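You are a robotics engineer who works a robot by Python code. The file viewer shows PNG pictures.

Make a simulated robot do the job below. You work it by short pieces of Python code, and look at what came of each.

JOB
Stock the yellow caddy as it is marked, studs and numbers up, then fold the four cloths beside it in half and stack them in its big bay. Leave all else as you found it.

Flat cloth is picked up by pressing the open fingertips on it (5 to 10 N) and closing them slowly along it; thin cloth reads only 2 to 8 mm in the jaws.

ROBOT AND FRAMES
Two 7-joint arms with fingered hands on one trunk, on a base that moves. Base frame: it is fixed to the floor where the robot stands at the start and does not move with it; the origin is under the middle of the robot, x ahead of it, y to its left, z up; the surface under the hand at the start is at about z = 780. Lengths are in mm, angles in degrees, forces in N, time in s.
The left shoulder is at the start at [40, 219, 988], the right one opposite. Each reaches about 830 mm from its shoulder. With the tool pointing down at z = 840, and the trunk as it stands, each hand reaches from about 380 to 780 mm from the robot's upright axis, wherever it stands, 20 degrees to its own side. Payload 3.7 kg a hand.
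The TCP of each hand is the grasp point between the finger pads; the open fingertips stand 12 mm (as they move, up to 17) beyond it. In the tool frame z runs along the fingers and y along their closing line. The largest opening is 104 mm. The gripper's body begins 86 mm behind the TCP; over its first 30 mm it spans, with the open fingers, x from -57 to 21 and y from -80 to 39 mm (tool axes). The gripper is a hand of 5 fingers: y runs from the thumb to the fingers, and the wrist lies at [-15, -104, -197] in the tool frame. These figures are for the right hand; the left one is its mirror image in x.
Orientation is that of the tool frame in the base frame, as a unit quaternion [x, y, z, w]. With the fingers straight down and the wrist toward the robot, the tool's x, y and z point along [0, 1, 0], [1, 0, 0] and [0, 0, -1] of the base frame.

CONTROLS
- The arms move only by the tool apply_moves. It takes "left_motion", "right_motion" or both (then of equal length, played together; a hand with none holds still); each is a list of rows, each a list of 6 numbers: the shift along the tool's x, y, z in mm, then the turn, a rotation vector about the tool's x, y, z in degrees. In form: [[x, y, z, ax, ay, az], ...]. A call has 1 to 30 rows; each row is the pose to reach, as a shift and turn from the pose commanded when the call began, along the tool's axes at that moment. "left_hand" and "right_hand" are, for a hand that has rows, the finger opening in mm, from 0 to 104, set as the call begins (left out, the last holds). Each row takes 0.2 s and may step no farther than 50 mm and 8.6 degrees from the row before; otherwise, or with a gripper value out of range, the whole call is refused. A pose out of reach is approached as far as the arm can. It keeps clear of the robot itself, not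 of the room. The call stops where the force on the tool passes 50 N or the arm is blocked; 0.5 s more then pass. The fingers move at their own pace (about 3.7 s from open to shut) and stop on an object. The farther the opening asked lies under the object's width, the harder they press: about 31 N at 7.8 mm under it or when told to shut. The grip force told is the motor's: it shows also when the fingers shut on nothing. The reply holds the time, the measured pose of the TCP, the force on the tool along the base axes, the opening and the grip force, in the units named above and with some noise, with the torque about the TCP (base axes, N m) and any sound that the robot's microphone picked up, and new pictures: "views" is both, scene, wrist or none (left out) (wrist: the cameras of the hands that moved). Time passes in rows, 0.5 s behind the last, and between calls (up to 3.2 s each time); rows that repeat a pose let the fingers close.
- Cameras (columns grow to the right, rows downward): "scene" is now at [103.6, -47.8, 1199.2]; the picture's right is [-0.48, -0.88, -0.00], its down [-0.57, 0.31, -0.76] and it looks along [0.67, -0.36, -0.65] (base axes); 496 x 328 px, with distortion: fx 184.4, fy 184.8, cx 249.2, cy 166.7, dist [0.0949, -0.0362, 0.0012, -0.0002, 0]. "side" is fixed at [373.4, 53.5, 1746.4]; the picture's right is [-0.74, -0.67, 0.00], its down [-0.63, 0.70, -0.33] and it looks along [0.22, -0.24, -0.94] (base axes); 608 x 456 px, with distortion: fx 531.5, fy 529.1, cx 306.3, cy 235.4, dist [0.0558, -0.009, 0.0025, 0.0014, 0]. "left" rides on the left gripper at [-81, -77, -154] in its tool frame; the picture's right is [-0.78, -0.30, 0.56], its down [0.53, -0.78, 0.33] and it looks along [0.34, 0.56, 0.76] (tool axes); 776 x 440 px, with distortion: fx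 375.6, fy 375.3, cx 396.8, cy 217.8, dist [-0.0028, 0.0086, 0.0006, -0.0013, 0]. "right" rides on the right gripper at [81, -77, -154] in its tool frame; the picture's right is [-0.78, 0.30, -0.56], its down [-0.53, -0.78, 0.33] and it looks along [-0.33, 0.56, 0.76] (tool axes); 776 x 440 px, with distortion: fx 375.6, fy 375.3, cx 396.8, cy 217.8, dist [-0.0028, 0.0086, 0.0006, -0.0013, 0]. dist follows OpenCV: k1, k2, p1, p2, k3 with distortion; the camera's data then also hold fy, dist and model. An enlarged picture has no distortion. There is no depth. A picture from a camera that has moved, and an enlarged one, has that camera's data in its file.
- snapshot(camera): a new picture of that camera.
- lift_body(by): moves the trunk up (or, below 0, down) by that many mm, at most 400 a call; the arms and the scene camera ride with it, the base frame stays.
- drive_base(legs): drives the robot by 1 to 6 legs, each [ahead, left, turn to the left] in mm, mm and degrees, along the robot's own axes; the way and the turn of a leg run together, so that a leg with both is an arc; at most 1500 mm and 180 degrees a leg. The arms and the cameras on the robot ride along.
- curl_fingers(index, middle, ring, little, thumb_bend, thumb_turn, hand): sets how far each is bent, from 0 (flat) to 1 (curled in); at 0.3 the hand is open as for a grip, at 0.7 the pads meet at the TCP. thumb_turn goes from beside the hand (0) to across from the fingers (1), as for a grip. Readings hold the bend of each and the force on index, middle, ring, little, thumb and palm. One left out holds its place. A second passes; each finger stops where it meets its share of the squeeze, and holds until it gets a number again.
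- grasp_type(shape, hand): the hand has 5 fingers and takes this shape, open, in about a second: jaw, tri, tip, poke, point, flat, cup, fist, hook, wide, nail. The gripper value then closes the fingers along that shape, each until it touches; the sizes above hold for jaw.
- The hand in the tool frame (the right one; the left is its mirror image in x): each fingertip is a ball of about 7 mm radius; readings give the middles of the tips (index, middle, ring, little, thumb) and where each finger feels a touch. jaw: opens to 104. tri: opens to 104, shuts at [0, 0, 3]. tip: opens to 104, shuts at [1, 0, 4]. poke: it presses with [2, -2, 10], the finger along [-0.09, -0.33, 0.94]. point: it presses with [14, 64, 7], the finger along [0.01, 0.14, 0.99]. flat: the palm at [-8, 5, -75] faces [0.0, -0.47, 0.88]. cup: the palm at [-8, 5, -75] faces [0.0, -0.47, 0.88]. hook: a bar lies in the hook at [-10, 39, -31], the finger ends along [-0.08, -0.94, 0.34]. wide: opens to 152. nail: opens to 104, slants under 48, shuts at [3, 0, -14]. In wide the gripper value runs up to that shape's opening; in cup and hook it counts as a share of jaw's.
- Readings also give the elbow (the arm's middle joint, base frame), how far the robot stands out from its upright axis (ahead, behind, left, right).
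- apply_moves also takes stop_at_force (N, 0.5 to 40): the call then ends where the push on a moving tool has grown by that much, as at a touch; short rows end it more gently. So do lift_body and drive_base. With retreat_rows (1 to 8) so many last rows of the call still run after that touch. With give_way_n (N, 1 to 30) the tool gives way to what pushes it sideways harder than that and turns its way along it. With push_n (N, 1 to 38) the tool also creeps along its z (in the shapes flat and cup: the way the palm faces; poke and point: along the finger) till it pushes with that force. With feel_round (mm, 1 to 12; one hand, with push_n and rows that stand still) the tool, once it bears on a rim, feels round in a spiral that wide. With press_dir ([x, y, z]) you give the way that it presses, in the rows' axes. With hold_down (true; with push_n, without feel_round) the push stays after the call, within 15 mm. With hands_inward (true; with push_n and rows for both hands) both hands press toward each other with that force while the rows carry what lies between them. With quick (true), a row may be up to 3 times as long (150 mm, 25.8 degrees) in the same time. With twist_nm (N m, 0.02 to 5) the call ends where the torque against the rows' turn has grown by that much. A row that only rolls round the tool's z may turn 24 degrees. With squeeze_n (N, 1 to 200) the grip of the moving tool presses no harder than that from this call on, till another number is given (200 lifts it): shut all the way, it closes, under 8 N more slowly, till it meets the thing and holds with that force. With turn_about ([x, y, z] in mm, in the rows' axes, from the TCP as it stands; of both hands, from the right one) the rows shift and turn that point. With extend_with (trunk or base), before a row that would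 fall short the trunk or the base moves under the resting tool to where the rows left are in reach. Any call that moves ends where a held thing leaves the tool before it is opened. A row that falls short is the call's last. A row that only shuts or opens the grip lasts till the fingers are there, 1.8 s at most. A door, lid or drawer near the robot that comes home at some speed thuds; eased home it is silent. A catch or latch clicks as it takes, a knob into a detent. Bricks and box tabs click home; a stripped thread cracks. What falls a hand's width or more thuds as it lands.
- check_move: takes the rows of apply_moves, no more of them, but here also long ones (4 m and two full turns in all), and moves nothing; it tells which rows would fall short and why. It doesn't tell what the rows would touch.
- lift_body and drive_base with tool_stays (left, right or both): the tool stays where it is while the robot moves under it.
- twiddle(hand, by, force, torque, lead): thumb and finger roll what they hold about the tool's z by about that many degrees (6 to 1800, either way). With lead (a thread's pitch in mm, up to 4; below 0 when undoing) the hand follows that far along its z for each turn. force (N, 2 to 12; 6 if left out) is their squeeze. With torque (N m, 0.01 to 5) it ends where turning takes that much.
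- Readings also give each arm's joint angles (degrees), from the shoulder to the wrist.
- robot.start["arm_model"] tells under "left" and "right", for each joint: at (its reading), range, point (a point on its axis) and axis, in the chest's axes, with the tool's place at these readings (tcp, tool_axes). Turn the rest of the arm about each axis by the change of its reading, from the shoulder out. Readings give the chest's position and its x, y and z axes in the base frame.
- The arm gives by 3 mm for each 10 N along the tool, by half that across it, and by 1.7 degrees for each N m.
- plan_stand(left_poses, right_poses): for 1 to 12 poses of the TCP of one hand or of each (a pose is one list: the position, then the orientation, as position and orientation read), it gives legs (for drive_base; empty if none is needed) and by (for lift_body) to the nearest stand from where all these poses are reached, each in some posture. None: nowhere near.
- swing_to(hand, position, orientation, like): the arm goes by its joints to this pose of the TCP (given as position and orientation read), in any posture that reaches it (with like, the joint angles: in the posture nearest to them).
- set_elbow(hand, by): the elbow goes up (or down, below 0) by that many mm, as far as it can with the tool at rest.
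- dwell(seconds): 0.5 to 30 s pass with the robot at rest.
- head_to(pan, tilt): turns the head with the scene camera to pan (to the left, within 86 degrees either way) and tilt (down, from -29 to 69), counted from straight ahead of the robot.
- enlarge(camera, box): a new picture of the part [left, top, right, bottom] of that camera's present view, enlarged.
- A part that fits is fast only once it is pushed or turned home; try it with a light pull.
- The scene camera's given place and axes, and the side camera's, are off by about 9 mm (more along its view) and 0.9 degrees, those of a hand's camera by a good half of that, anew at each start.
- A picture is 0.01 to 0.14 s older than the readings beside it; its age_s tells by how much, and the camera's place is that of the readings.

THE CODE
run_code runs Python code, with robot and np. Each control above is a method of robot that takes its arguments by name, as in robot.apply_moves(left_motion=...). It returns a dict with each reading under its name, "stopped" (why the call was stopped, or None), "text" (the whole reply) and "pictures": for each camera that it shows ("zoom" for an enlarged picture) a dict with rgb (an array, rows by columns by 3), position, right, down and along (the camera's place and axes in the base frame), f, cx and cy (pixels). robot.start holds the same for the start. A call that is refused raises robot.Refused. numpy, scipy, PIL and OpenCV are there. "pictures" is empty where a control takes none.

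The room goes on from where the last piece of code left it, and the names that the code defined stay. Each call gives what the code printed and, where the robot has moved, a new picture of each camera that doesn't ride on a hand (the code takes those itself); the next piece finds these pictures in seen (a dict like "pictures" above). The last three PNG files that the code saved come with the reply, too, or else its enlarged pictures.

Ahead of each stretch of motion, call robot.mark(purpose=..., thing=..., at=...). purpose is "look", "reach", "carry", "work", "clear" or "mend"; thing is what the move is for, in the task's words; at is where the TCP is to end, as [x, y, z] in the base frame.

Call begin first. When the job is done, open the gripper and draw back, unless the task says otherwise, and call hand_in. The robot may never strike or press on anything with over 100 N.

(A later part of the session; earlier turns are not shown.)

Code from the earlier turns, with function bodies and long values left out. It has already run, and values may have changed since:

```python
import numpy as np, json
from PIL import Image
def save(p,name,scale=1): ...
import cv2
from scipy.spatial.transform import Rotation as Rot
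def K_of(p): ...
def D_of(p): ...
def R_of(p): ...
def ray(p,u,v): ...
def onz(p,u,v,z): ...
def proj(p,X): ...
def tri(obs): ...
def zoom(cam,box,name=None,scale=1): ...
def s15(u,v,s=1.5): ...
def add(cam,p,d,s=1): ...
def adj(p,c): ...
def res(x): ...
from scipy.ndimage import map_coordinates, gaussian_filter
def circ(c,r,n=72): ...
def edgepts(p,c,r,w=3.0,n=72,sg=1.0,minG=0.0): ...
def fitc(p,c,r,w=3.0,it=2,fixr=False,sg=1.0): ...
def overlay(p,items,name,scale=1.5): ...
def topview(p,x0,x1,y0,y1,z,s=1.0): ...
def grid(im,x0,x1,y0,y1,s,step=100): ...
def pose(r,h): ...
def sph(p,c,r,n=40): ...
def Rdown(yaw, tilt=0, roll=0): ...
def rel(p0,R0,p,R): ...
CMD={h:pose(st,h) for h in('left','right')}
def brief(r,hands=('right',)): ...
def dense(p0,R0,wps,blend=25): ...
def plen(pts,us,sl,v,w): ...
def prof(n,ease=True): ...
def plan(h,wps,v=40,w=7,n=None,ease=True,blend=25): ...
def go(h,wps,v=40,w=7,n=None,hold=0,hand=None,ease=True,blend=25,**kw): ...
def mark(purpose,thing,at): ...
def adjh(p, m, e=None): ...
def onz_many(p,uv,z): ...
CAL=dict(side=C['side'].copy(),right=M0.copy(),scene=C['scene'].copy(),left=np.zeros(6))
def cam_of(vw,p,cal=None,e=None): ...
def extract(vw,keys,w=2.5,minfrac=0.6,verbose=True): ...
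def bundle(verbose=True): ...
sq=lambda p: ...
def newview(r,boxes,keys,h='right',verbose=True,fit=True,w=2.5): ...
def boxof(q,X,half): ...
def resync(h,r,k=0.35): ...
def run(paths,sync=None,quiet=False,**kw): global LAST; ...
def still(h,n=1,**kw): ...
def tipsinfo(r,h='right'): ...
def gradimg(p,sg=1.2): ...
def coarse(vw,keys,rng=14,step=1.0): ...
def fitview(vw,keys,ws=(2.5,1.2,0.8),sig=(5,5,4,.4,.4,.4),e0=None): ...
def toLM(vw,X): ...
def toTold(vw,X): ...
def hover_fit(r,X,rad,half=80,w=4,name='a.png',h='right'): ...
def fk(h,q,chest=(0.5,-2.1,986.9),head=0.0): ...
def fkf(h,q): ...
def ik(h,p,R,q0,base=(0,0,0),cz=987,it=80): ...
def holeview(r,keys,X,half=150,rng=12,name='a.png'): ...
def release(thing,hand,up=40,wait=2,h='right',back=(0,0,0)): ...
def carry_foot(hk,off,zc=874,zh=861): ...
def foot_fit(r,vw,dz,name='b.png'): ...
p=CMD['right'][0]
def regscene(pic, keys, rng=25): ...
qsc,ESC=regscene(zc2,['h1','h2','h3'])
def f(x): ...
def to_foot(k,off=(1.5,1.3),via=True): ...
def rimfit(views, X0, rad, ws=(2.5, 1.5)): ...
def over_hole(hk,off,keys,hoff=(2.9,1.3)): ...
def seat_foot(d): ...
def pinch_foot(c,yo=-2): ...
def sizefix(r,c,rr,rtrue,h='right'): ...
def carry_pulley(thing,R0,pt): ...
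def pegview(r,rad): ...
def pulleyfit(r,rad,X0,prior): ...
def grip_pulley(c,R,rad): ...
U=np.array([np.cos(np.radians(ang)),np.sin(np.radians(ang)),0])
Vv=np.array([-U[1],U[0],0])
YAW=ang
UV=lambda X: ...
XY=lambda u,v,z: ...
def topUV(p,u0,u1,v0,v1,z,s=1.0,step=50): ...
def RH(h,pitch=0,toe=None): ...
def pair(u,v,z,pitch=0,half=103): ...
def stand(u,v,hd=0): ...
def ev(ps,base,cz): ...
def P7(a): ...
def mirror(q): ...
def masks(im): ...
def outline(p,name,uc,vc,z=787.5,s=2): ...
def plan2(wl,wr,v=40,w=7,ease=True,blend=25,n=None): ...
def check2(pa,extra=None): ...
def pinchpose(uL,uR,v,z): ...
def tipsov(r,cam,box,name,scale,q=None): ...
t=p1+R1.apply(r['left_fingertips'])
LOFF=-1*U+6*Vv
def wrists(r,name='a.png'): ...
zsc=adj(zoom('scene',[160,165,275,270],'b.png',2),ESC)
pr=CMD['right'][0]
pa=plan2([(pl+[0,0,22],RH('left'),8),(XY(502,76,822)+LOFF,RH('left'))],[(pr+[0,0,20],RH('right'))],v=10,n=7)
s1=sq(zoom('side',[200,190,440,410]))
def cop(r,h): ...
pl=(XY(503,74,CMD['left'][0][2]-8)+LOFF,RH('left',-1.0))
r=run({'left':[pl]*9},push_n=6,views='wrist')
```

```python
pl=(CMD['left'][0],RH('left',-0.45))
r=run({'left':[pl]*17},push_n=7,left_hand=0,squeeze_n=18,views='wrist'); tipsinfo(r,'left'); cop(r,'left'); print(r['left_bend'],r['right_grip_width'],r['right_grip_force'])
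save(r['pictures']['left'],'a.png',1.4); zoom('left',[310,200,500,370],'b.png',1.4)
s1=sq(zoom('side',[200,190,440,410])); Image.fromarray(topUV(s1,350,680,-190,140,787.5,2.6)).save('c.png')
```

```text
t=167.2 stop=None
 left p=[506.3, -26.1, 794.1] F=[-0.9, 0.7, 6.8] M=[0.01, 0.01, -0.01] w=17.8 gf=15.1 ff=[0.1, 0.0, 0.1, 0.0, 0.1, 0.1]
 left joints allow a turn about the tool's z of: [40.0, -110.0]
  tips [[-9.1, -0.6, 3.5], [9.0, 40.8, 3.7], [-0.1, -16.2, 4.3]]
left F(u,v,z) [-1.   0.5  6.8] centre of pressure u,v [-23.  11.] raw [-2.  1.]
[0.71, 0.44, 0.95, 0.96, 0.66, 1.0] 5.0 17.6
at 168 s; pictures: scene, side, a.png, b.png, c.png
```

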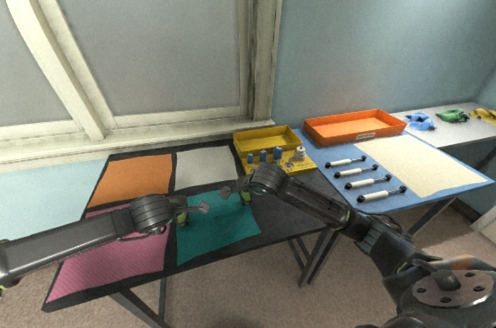

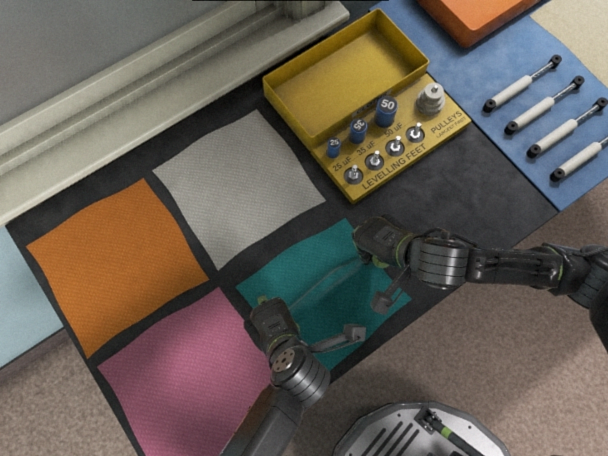

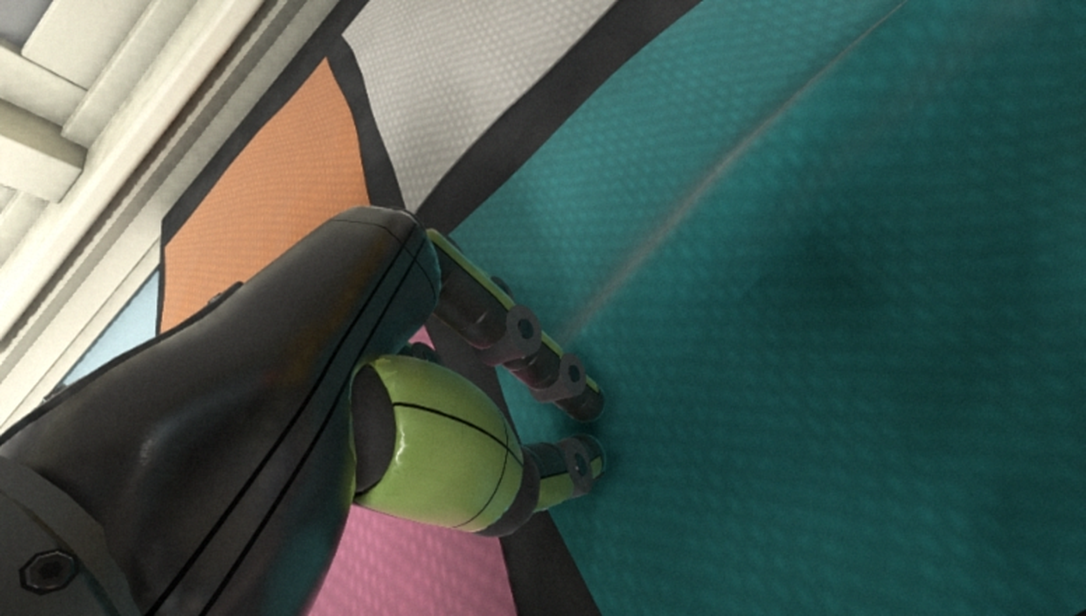

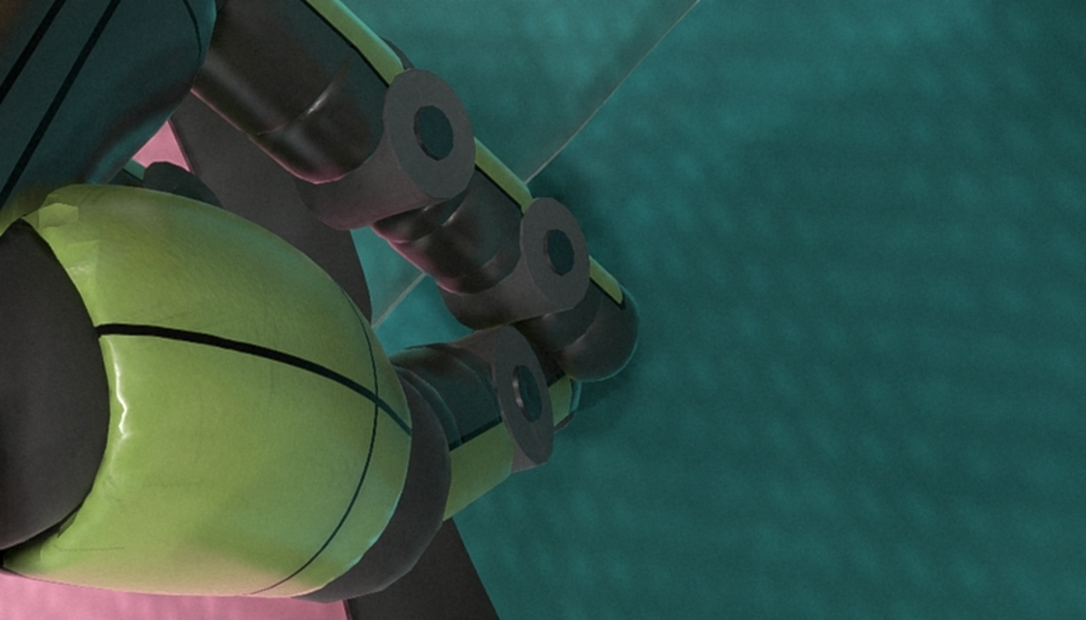

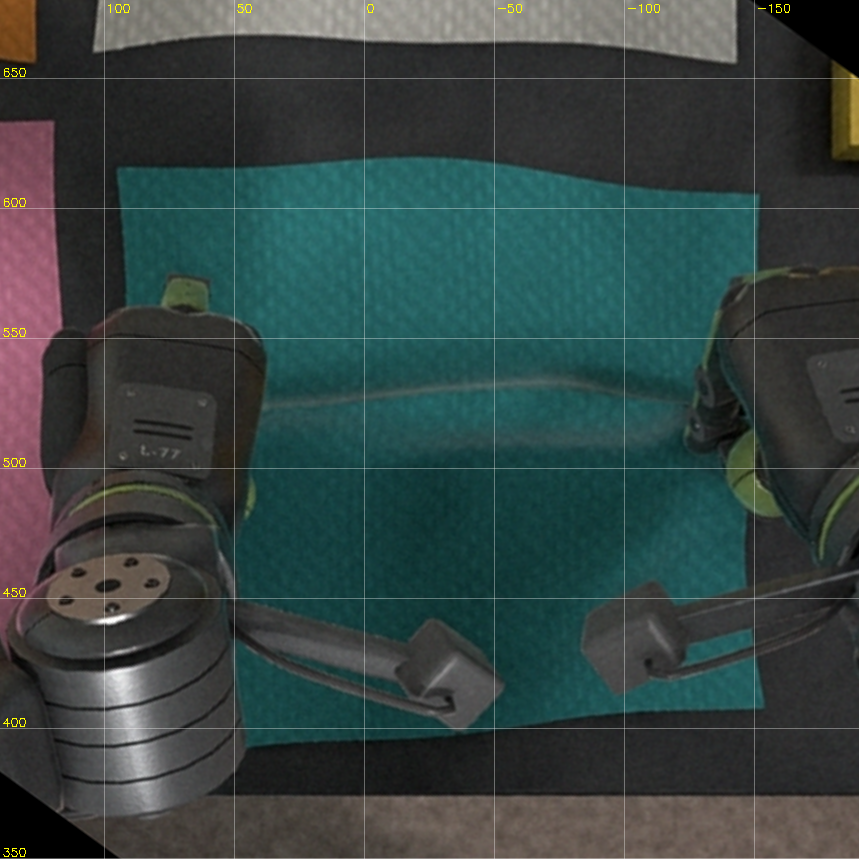

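```python
r=robot.dwell(seconds=0.5); LAST=r; brief(r,('left','right')); tipsinfo(r,'left'); print(r['left_bend'])
zoom('left',[300,180,500,360],'a.png',1.4); zoom('scene',[165,195,215,275],'b.png',2)
s1=sq(zoom('side',[200,190,440,410])); Image.fromarray(topUV(s1,350,680,-190,140,787.5,2.6)).save('c.png')
```

```text
t=168.5 stop=None
 left p=[507.6, -26.0, 792.8] F=[1.2, -0.6, 5.1] M=[-0.02, -0.11, -0.02] w=5.9 gf=18.4 ff=[0.0, 0.0, 0.0, 0.1, 0.0, 0.0]
 right p=[474.0, -230.9, 815.7] F=[0.0, 0.8, -0.1] M=[-0.08, 0.0, -0.05] w=5.0 gf=18.7 ff=[0.0, 0.1, 0.0, 0.1, 0.0, 0.0]
  tips [[-9.2, 0.3, 3.5], [9.4, 30.2, 2.4], [3.1, 0.5, 2.0]]
[0.71, 0.53, 0.95, 0.96, 0.7, 1.0]
at 169 s; pictures: scene, side, a.png, b.png, c.png
```

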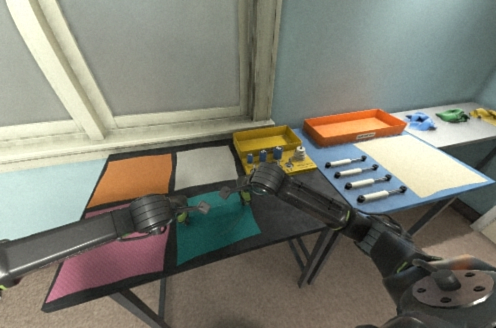

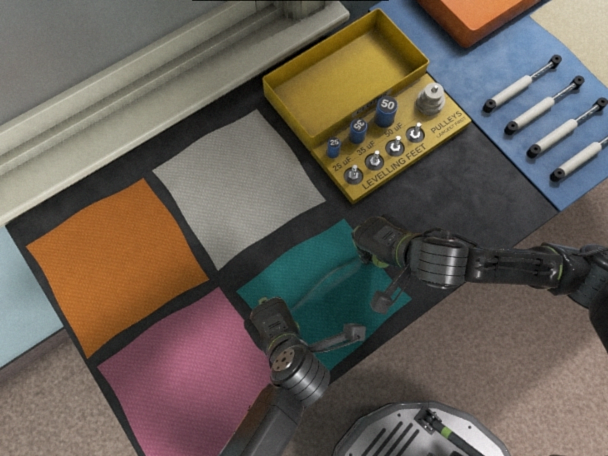

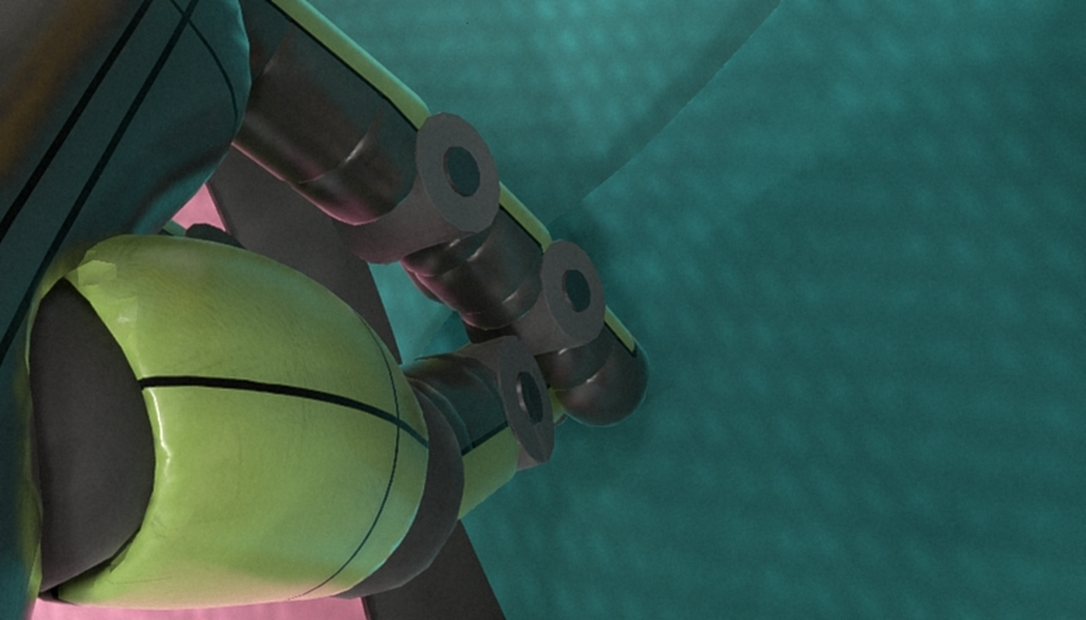

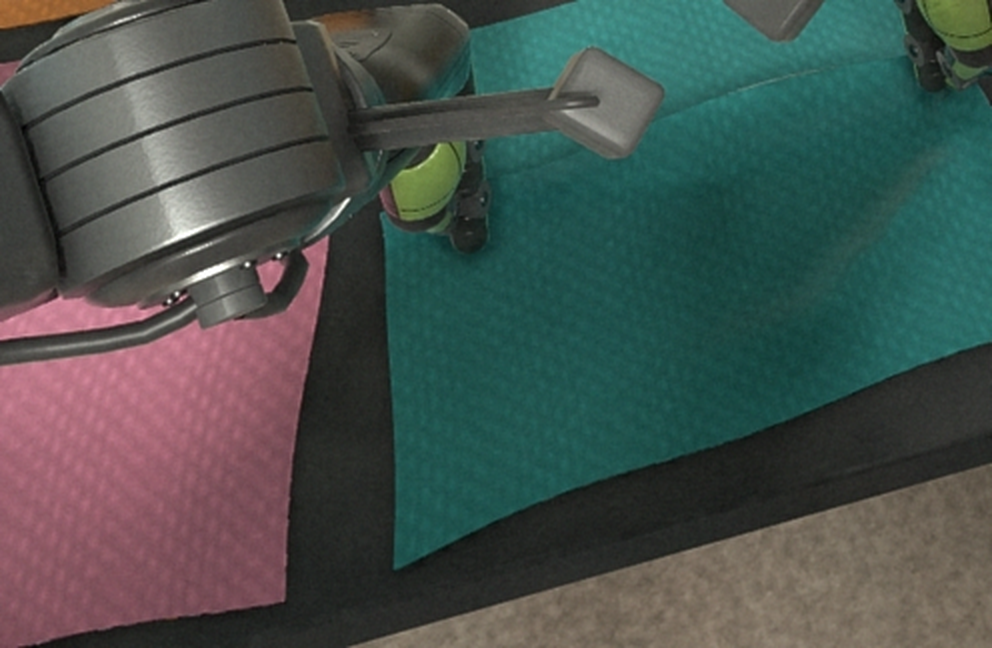

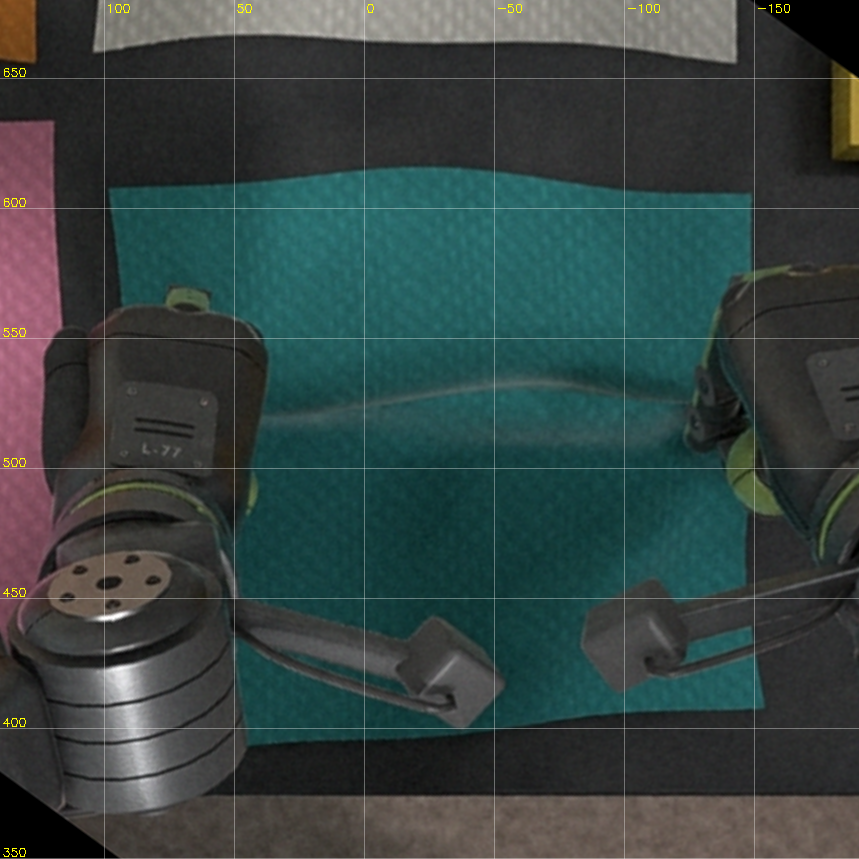

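```python
CMD['left']=pose(r,'left')
r=run({'left':[CMD['left']]*8},push_n=2.5,views='wrist'); tipsinfo(r,'left'); print(r['left_bend'])
zoom('left',[300,180,500,360],'a.png',1.4)
s1=sq(zoom('side',[200,190,440,410])); Image.fromarray(topUV(s1,350,680,-190,140,787.5,2.6)).save('c.png')
```

```text
t=170.7 stop=None
 left p=[507.5, -26.1, 792.2] F=[0.2, -0.8, 2.9] M=[-0.03, -0.01, -0.04] w=1.3 gf=17.9 ff=[0.1, 0.1, 0.0, 0.0, 0.0, 0.1]
 left joints allow a turn about the tool's z of: [40.0, -120.0]
  tips [[-9.0, -3.6, 2.2], [8.7, 22.1, 2.1], [3.0, 9.7, -1.3]]
[0.72, 0.59, 1.0, 1.0, 0.7, 1.0]
at 171 s; pictures: scene, side, a.png, c.png
```

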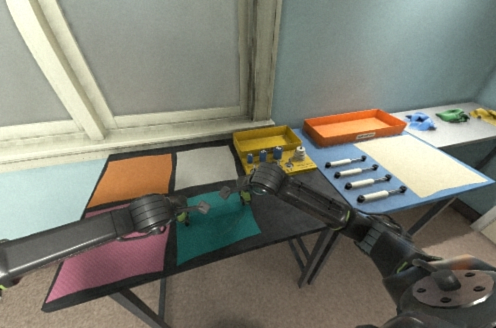

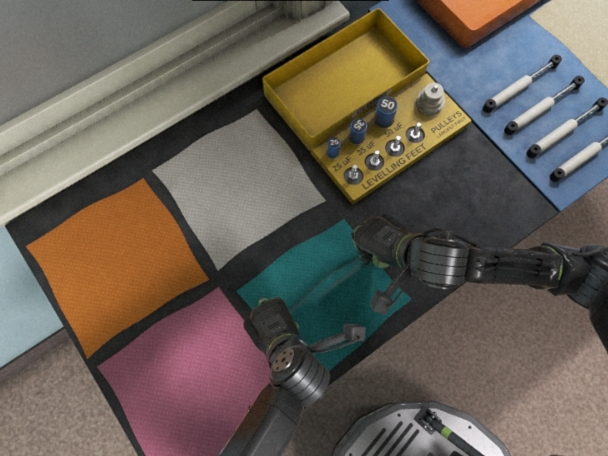

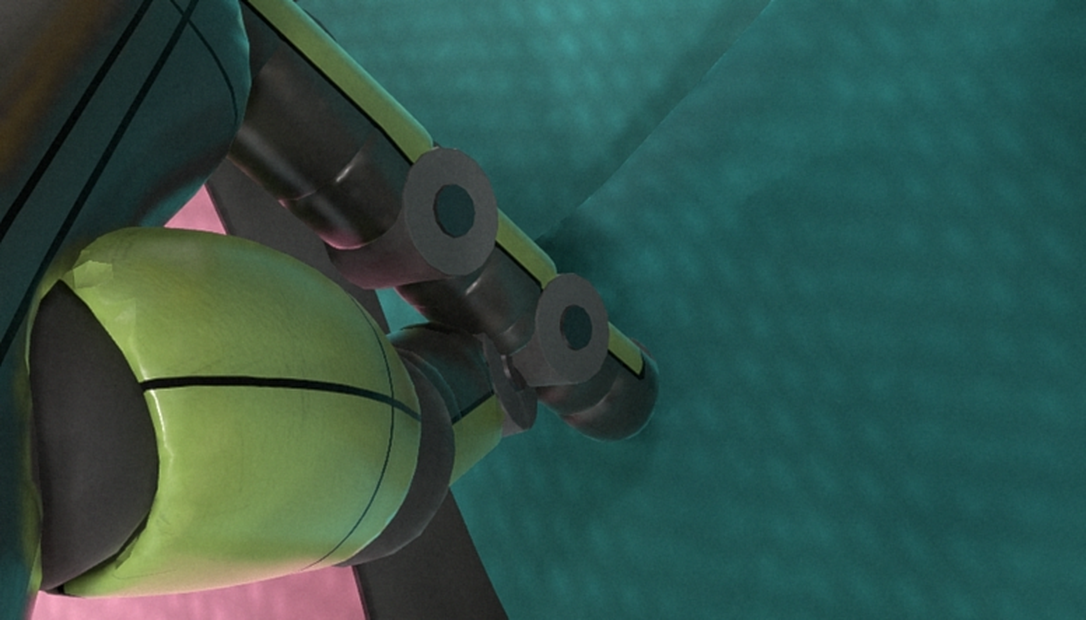

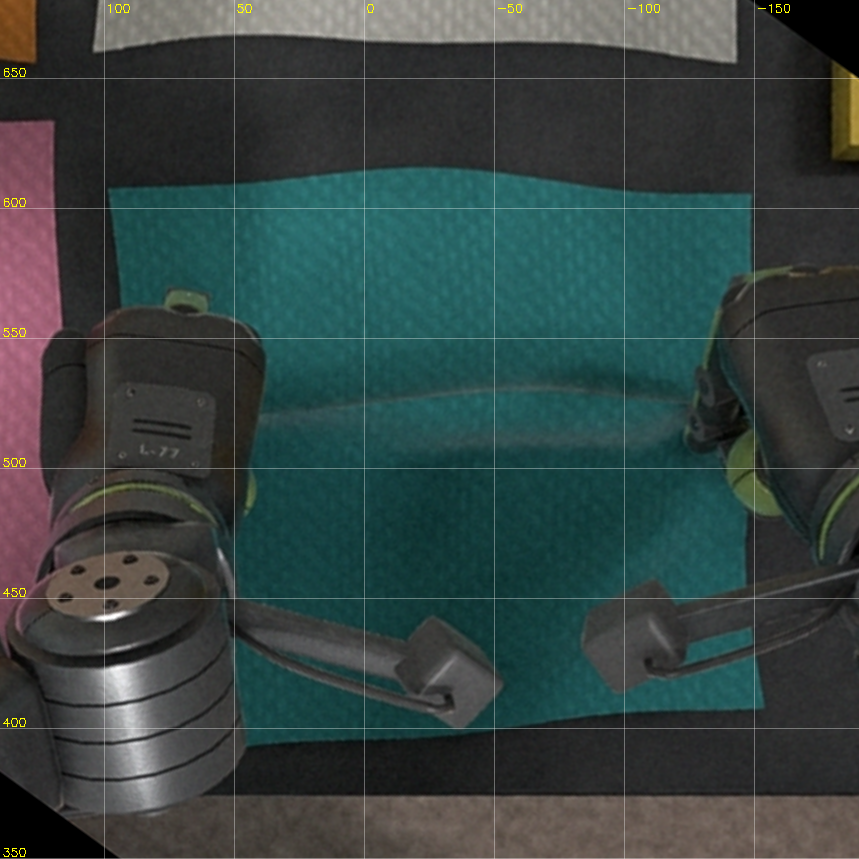

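```python
import matplotlib; matplotlib.use('Agg'); import matplotlib.pyplot as plt
def edge_profile(box,u0,u1,v0,v1,axis):
    z=sq(zoom('side',box)); s=4; im=topUV(z,u0,u1,v0,v1,787.5,s,step=0).astype(float); g=gaussian_filter(im[...,0],1.5)
    G=np.abs(np.gradient(g,axis=axis)); G=G**4; idx=np.arange(G.shape[axis]); pos=(G*(idx[:,None] if axis==0 else idx[None,:])).sum(axis)/G.sum(axis)/s
    return (np.arange(len(pos))/s,pos)
fig,ax=plt.subplots(4,1,figsize=(12,11))
t,p=edge_profile([15,165,165,265],898,928,122,362,0); ax[0].plot(362-t,928-p); ax[1].plot(362-t,gaussian_filter(np.gradient(-p)*4,6))
t,p=edge_profile([125,165,225,295],665,905,108,134,1); ax[2].plot(905-t,134-p); ax[3].plot(905-t,gaussian_filter(np.gradient(-p)*4,6))
for a in ax: a.grid()
plt.savefig('a.png',dpi=80)
zsc=adj(zoom('scene',[165,175,275,275]),ESC); Image.fromarray(topUV(zsc,350,680,-190,140,787.5,2.6)).save('b.png')
zoom('left',[380,0,776,300],'c.png',1.4);
```

```text
Traceback (most recent call last):
  File "code76", line 2, in <module>
    import matplotlib; matplotlib.use('Agg'); import matplotlib.pyplot as plt
    ^^^^^^^^^^^^^^^^^
ModuleNotFoundError: No module named 'matplotlib'
at 171 s; pictures: none, as the robot has not moved
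```

```python
def edge_profile(box,u0,u1,v0,v1,axis):
    z=sq(zoom('side',box)); s=4; im=topUV(z,u0,u1,v0,v1,787.5,s,step=0).astype(float); g=gaussian_filter(im[...,0],1.5)
    G=np.abs(np.gradient(g,axis=axis)); G=G**4; idx=np.arange(G.shape[axis]); pos=(G*(idx[:,None] if axis==0 else idx[None,:])).sum(axis)/G.sum(axis)/s
    return (np.arange(len(pos))/s,pos)
def plot(ys,Hh=200):
    out=[]
    for y in ys:
        im=np.full((Hh,len(y),3),255,np.uint8); yy=(Hh-10-(y-y.min())/(np.ptp(y)+1e-9)*(Hh-20)).astype(int)
        for x in range(0,len(y),40): im[:,x]=220
        cv2.polylines(im,[np.c_[np.arange(len(y)),yy].astype(np.int32)],False,(0,0,0),1); out.append(im)
    return np.vstack(out)
t,p=edge_profile([15,165,165,265],898,928,122,362,0); t2,p2=edge_profile([125,165,225,295],665,905,108,134,1)
Image.fromarray(plot([-p,gaussian_filter(np.gradient(-p),6),-p2,gaussian_filter(np.gradient(-p2),6)])).save('a.png')
zsc=adj(zoom('scene',[165,175,275,275]),ESC); Image.fromarray(topUV(zsc,350,680,-190,140,787.5,2.6)).save('b.png')
zoom('left',[380,0,776,300],'c.png',1.4);
```

```text
at 171 s; pictures: a.png, b.png, c.png
```

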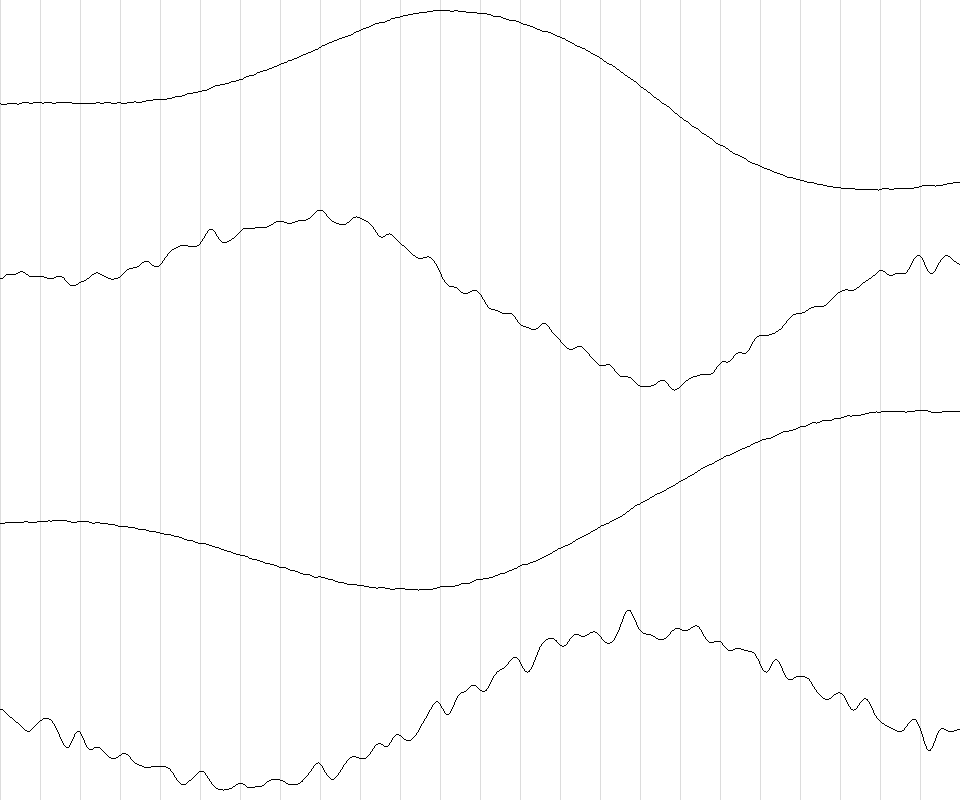

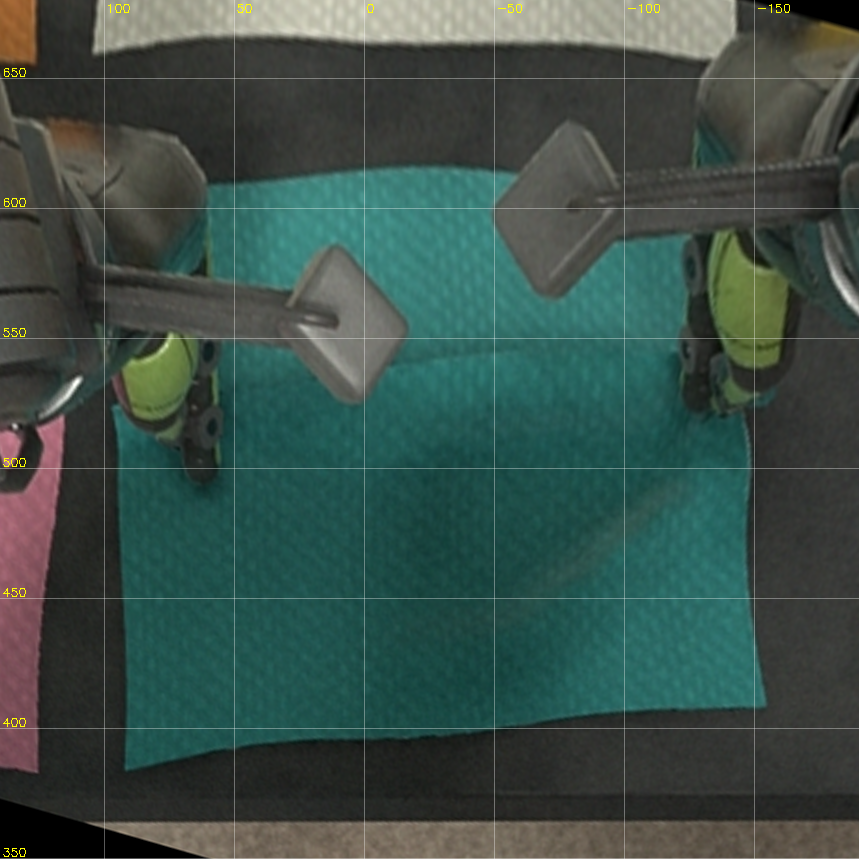

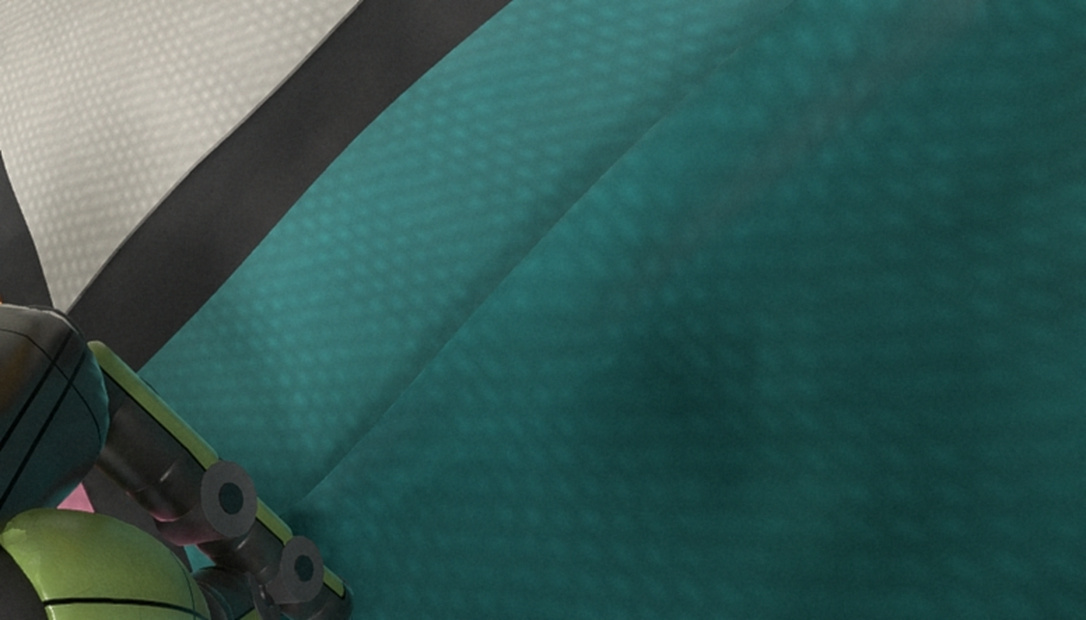

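```python
mark('work','teal cloth',[*CMD['right'][0][:2],935])
pl=CMD['left'][0]; pr=CMD['right'][0]
pa=plan2([(np.r_[pl[:2],816],RH('left'),10),(np.r_[(pl+6*U)[:2],933],RH('left'))],[(np.r_[pr[:2],935],RH('right'))],v=16)
r=run(pa,views='wrist'); tipsinfo(r,'left'); tipsinfo(r); wrists(r)
zoom('scene',[150,140,290,260],'b.png',2); zoom('side',[220,200,450,400],'c.png',1.6);
```

```text
t=173.5 stop=None
 left p=[513.7, -26.9, 932.3] F=[0.3, -0.1, 0.1] M=[-0.01, 0.06, -0.02] w=1.0 gf=18.3 ff=[0.1, 0.0, 0.1, 0.1, 0.1, 0.0]
 right p=[473.4, -231.1, 935.4] F=[0.1, 0.7, -0.2] M=[-0.06, -0.01, -0.04] w=5.0 gf=17.9 ff=[0.0, 0.0, 0.0, 0.0, 0.1, 0.0]
 left joints allow a turn about the tool's z of: [40.0, -120.0] | right joints allow a turn about the tool's z of: [130.0, -220.0]
  tips [[-9.0, -3.6, 2.2], [8.7, 22.1, 2.1], [3.0, 9.7, -1.3]]
  tips [[6.8, -3.0, 1.8], [-9.5, 9.8, 1.1], [-3.1, -4.2, -0.5]]
at 176 s; pictures: scene, side, a.png, b.png, c.png
```

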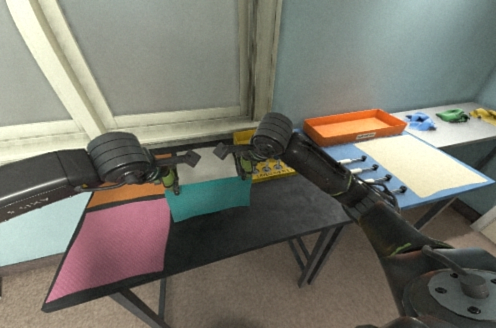

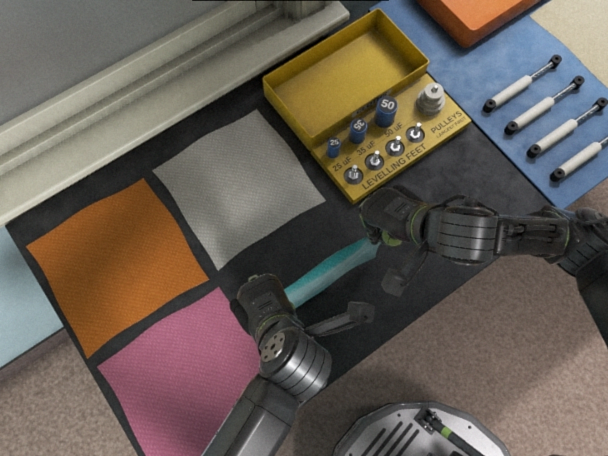

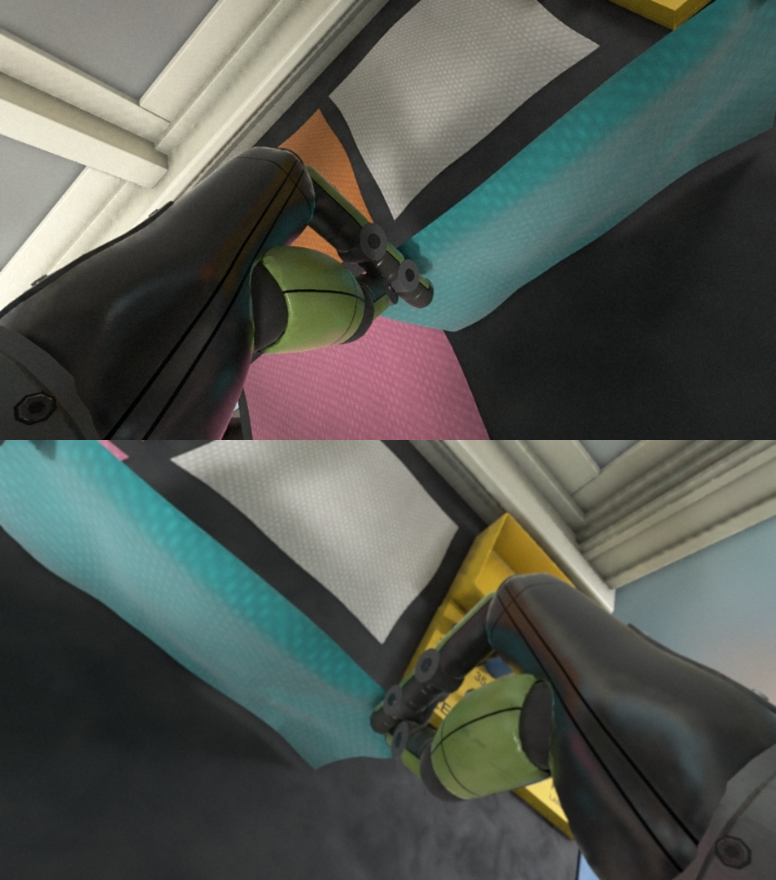

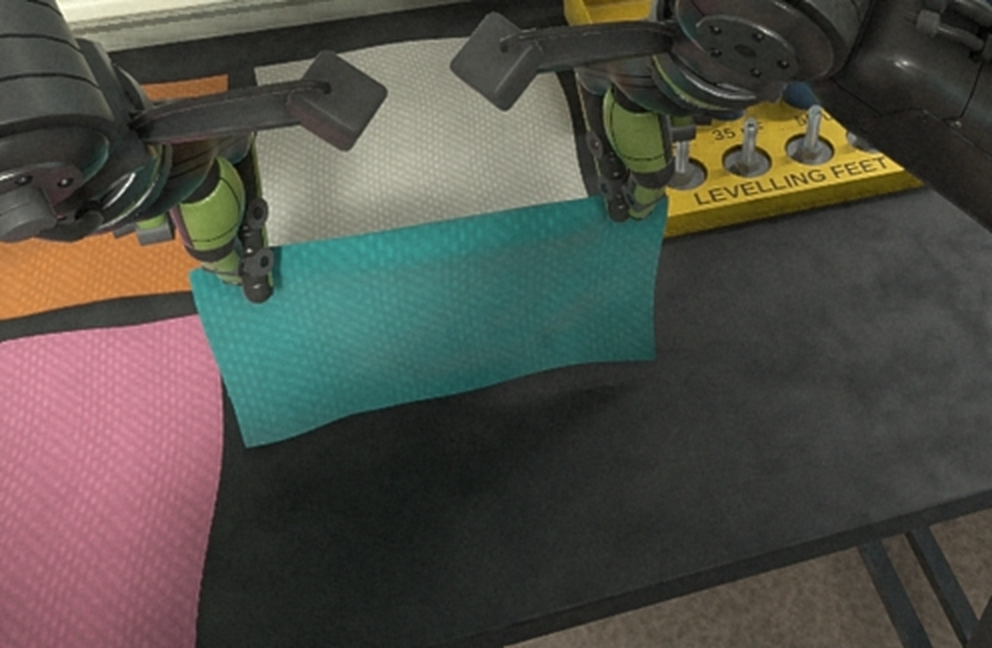

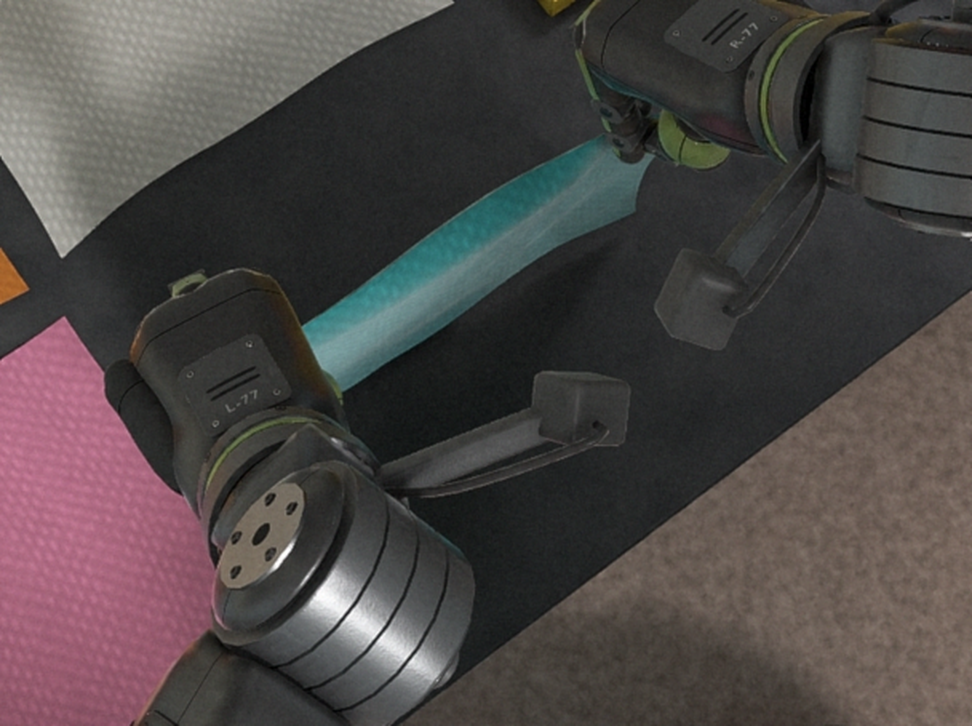

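```python
zsc=adj(zoom('scene',[150,140,290,260]),ESC); zsd=sq(zoom('side',[220,200,450,400]))
qr=adjh(robot.snapshot(camera='right')['pictures']['right'],CAL['right']); ql=robot.snapshot(camera='left')['pictures']['left']
Image.fromarray(np.vstack([ql['rgb'],qr['rgb']])).save('a.png')
X,e=tri([(zsc,*s15(654,359,2)),(zsd,*s15(635,211,1.6))]); print('right lower',UV(X),e)
X,e=tri([(zsc,*s15(654,359,2)),(qr,316,329)]); print('right lower',UV(X),e)
ql2=adj(ql,np.r_[-7.5*Vv,0,0,0]); X,e=tri([(zsc,*s15(247,446,2)),(ql2,455,331)]); print('left lower',UV(X),e)
for a,b in(((440,222),(470,208)),): pass
print(UV(pose(r,'left')[0]),UV(pose(r,'right')[0]))
def onU(q,u,v,Uc):
    o,d=ray(q,u,v); return UV(o+d*(Uc-o@U)/(d@U))
print('top right',onU(zsc,*s15(667,198,2),514),'top left',onU(zsc,*s15(191,271,2),524),'top mid',onU(zsc,*s15(440,222,2),525),'low mid',onU(zsc,*s15(450,392,2),505))
```

```text
right lower [ 504.8  -144.58  803.41] [0.1, 0.1]
right lower [ 512.05 -146.48  793.27] [0.4, 0.4]
left lower [520.   103.32 790.07] [2.7, 2.7]
[508.24  79.41 932.3 ] [ 510.83 -128.72  935.4 ]
top right [ 514.   -152.51  931.38] top left [524.    93.87 934.17] top mid [525.   -30.37 934.73] low mid [505.   -19.33 815.97]
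at 180 s; pictures: a.png
```

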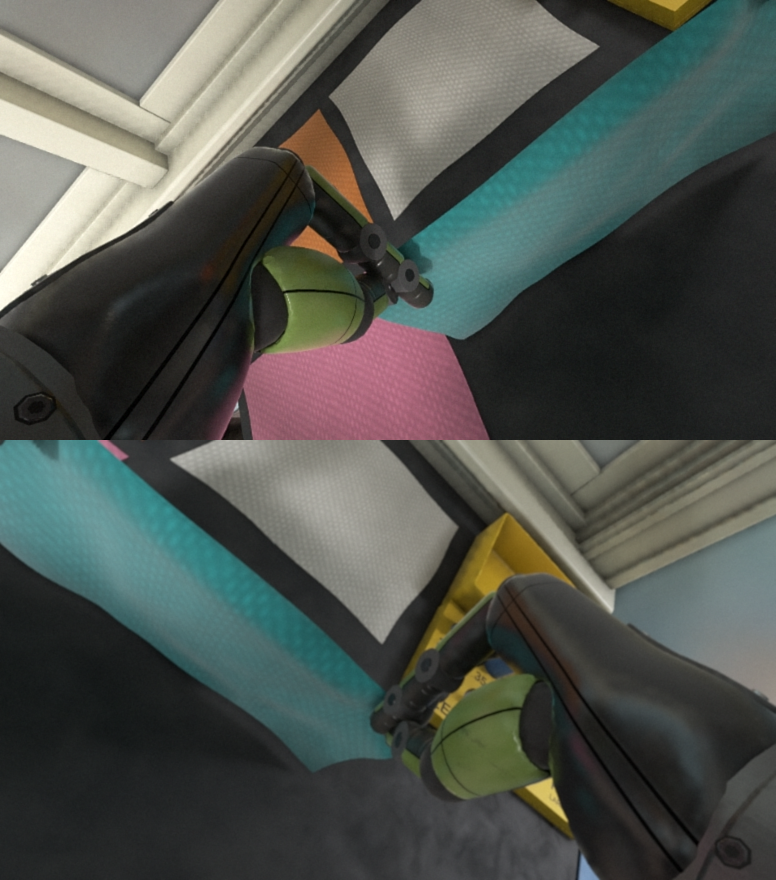

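```python
QL=r['left_joint angles']; QRr=r['right_joint angles']; print(QL,QRr)
def ev(ps,base,cz):
    out=[]
    for h in('left','right'):
        q,e,mg,pts=ik(h,*ps[h],QL if h=='left' else QRr,base=base,cz=cz,it=60); out.append('%s e%3d m%3d %s z%4d'%(h[0],e,mg,q.round().astype(int),pts[3][2]))
    return ' | '.join(out)
tests=dict(grey=pair(787,-25,797),greyhi=pair(787,-25,1000,10),hov=pair(772,-328,1000,15),touch=pair(772,-328,922,15),end=pair(887,-328,822,22))
for b in ((160,-220,0),(170,-215,0),(170,-240,6)):
    print(b)
    for k,ps in tests.items(): print('   ',k.ljust(7),ev(ps,stand(*b),1117))
```

```text
[93.1, 19.6, -91.2, 99.2, -120.4, 72.2, -113.8] [45.8, 42.7, -29.9, 123.0, 40.3, -105.1, 47.6]
(160, -220, 0)
    grey    l e  0 m 24 [  83   47 -102   74 -110   39 -147] z1083 | r e  0 m 15 [ 68  -8 -73  47  33 -64  52] z1008
    greyhi  l e  0 m 24 [ 100   54  -94   87 -109   54 -147] z1150 | r e  0 m 20 [ 87  -2 -73  65  41 -79  57] z1110
    hov     l e  0 m 36 [ 103   16 -100   87 -127   67 -105] z1185 | r e  0 m 37 [ 65  41 -46  99  42 -77  34] z1027
    touch   l e  0 m 27 [  97   15 -105   88 -136   63  -97] z1147 | r e  0 m 44 [ 53  40 -43 100  34 -71  34] z 978
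    end     l e  0 m 18 [  83    0 -114   47 -145   37  -97] z1071 | r e  0 m 47 [ 53  25 -46  63  25 -40  25] z 953
(170, -215, 0)
    grey    l e  0 m 27 [  82   48 -101   77 -113   40 -144] z1082 | r e  0 m 17 [ 67  -5 -73  53  31 -67  54] z1001
    greyhi  l e  0 m 26 [ 100   56  -93   91 -110   55 -145] z1149 | r e  0 m 22 [ 87   0 -74  69  41 -80  59] z1108
    hov     l e  0 m 36 [ 104   16 -100   89 -127   68 -103] z1188 | r e  0 m 37 [ 65  43 -45 102  43 -78  35] z1027
    touch   l e  0 m 27 [  97   15 -105   90 -137   64  -96] z1150 | r e  0 m 41 [ 52  42 -42 102  34 -71  34] z 977
    end     l e  0 m 17 [  84    1 -115   51 -147   40  -94] z1075 | r e  0 m 49 [ 51  27 -45  67  24 -41  26] z 949
(170, -240, 6)
    grey    l e  0 m 17 [  84   39 -103   68 -104   37 -154] z1083 | r e  0 m 22 [ 65  -1 -70  57  28 -70  57] z 993
    greyhi  l e  0 m 20 [ 101   48  -95   82 -105   51 -152] z1156 | r e  0 m 26 [ 86   4 -73  72  39 -84  61] z1104
    hov     l e  0 m 34 [ 103   12  -99   86 -127   64 -107] z1184 | r e  0 m 34 [ 62  49 -44 108  42 -81  40] z1030
    touch   l e  0 m 27 [  96   11 -104   86 -136   61 -100] z1144 | r e  0 m 36 [ 48  47 -40 108  32 -74  40] z 979
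    end     l e  0 m 18 [  82   -5 -112   43 -144   35 -102] z1065 | r e  0 m 55 [ 46  32 -41  75  20 -45  32] z 939
at 180 s; pictures: none, as the robot has not moved
```

```python
def drive_to(u,v,hd,**kw):
    global LAST
    x,y,th=LAST['robot x, y, heading']; X=XY(u,v,0); dth=YAW+hd-th
    d=Rot.from_euler('z',-(th+dth/2),degrees=True).apply([X[0]-x,X[1]-y,0]); a=np.radians(dth/2); d=d/(np.sinc(a/np.pi))
    r=robot.drive_base(legs=[[float(d[0]),float(d[1]),float(dth)]],**kw); LAST=r
    x2,y2,th2=r['robot x, y, heading']
    for h in('left','right'): CMD[h]=(pose(r,h)[0],Rot.from_euler('z',th2-th,degrees=True)*CMD[h][1]); resync(h,r,0.5)
    brief(r,('left','right')); print('base',UV([x2,y2,0])[:2],th2-YAW,r['chest position'],r['stands out']); return r
mark('carry','teal cloth',XY(772,-427,1000))
pl=CMD['left'][0]; pr=CMD['right'][0]
r=run(plan2([(np.r_[(pl+[25,0,0])[:2],1010],RH('left'))],[(np.r_[(pr+[25,0,0])[:2],1012],RH('right'))],v=28),quiet=True)
r=drive_to(168,-228,3)
print(UV(CMD['left'][0]),UV(CMD['right'][0]))
```

```text
t=184.5 stop=None
 left p=[645.5, -366.5, 1008.9] F=[0.1, -0.2, 0.3] M=[0.01, 0.06, -0.02] w=1.0 gf=18.0 ff=[0.0, 0.1, 0.0, 0.0, 0.1, 0.1]
 right p=[574.8, -561.9, 1011.4] F=[0.2, 0.6, -0.3] M=[-0.04, 0.01, -0.03] w=5.0 gf=18.3 ff=[0.0, 0.0, 0.1, 0.0, 0.0, 0.0]
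base [ 163.63 -223.61] 2.6776008033690495 [120.6, -257.0, 1116.4] [600.0, 370.0, 350.0, 520.0]
[ 707.11 -225.8  1008.9 ] [ 678.14 -431.56 1011.4 ]
at 185 s; pictures: scene, side
```

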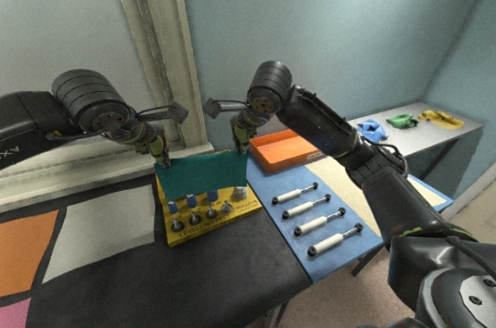

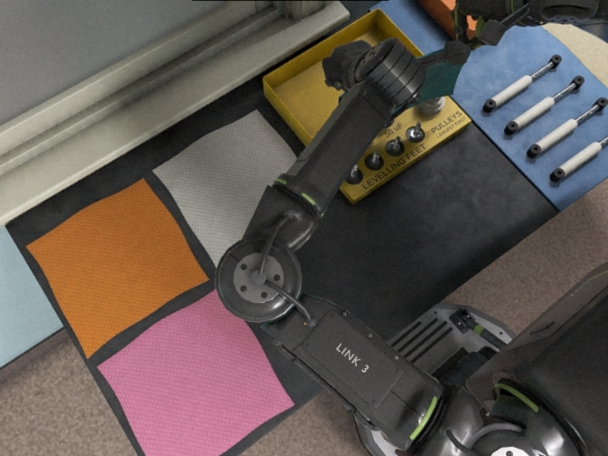

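```python
def pinchpt(r,h):
    t=np.array(r[h+'_fingertips']); j=int(np.argmin([np.linalg.norm(t[i]-t[4]) if True else 0 for i in(0,1)])); return t
PIN={'left':np.array([5.9,16,0.4]),'right':np.array([-6.3,2.8,0.3])}; SEP=216; VC=-324.5
def held(u,z,pitch,vc=None,sep=None):
    vc=VC if vc is None else vc; sep=SEP if sep is None else sep; o={}
    for h,s,dz,du in(('left',1,-2,0),('right',-1,0,1.5)):
        R=RH(h,pitch); o[h]=(XY(u+du,vc+s*sep/2,z+dz)-R.apply(PIN[h]),R)
    return o
def W(seq,h,bl=25): return [(s[h][0],s[h][1],bl) for s in seq]
print([UV(CMD[h][0]+CMD[h][1].apply(PIN[h])) for h in('left','right')])
seq=[held(781,1005,12),held(781,936,15)]
pa=plan2(W(seq,'left',30),W(seq,'right',30),v=14,w=3)
end=held(897,822,22); check2(pa,end)
```

```text
[array([ 724.12, -224.62, 1008.43]), array([ 680.72, -437.96, 1011.11])]
every row is in reach
left fingertips at the last pose, as now bent (base frame): [[811.0, -403.0, 811.0], [840.0, -394.0, 821.0], [797.0, -366.0, 875.0], [798.0, -353.0, 879.0], [825.0, -395.0, 820.0]]
right fingertips at the last pose, as now bent (base frame): [[787.0, -593.0, 818.0], [797.0, -609.0, 825.0], [758.0, -619.0, 882.0], [753.0, -631.0, 886.0], [784.0, -602.0, 820.0]]
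at 189 s; pictures: scene, side
```

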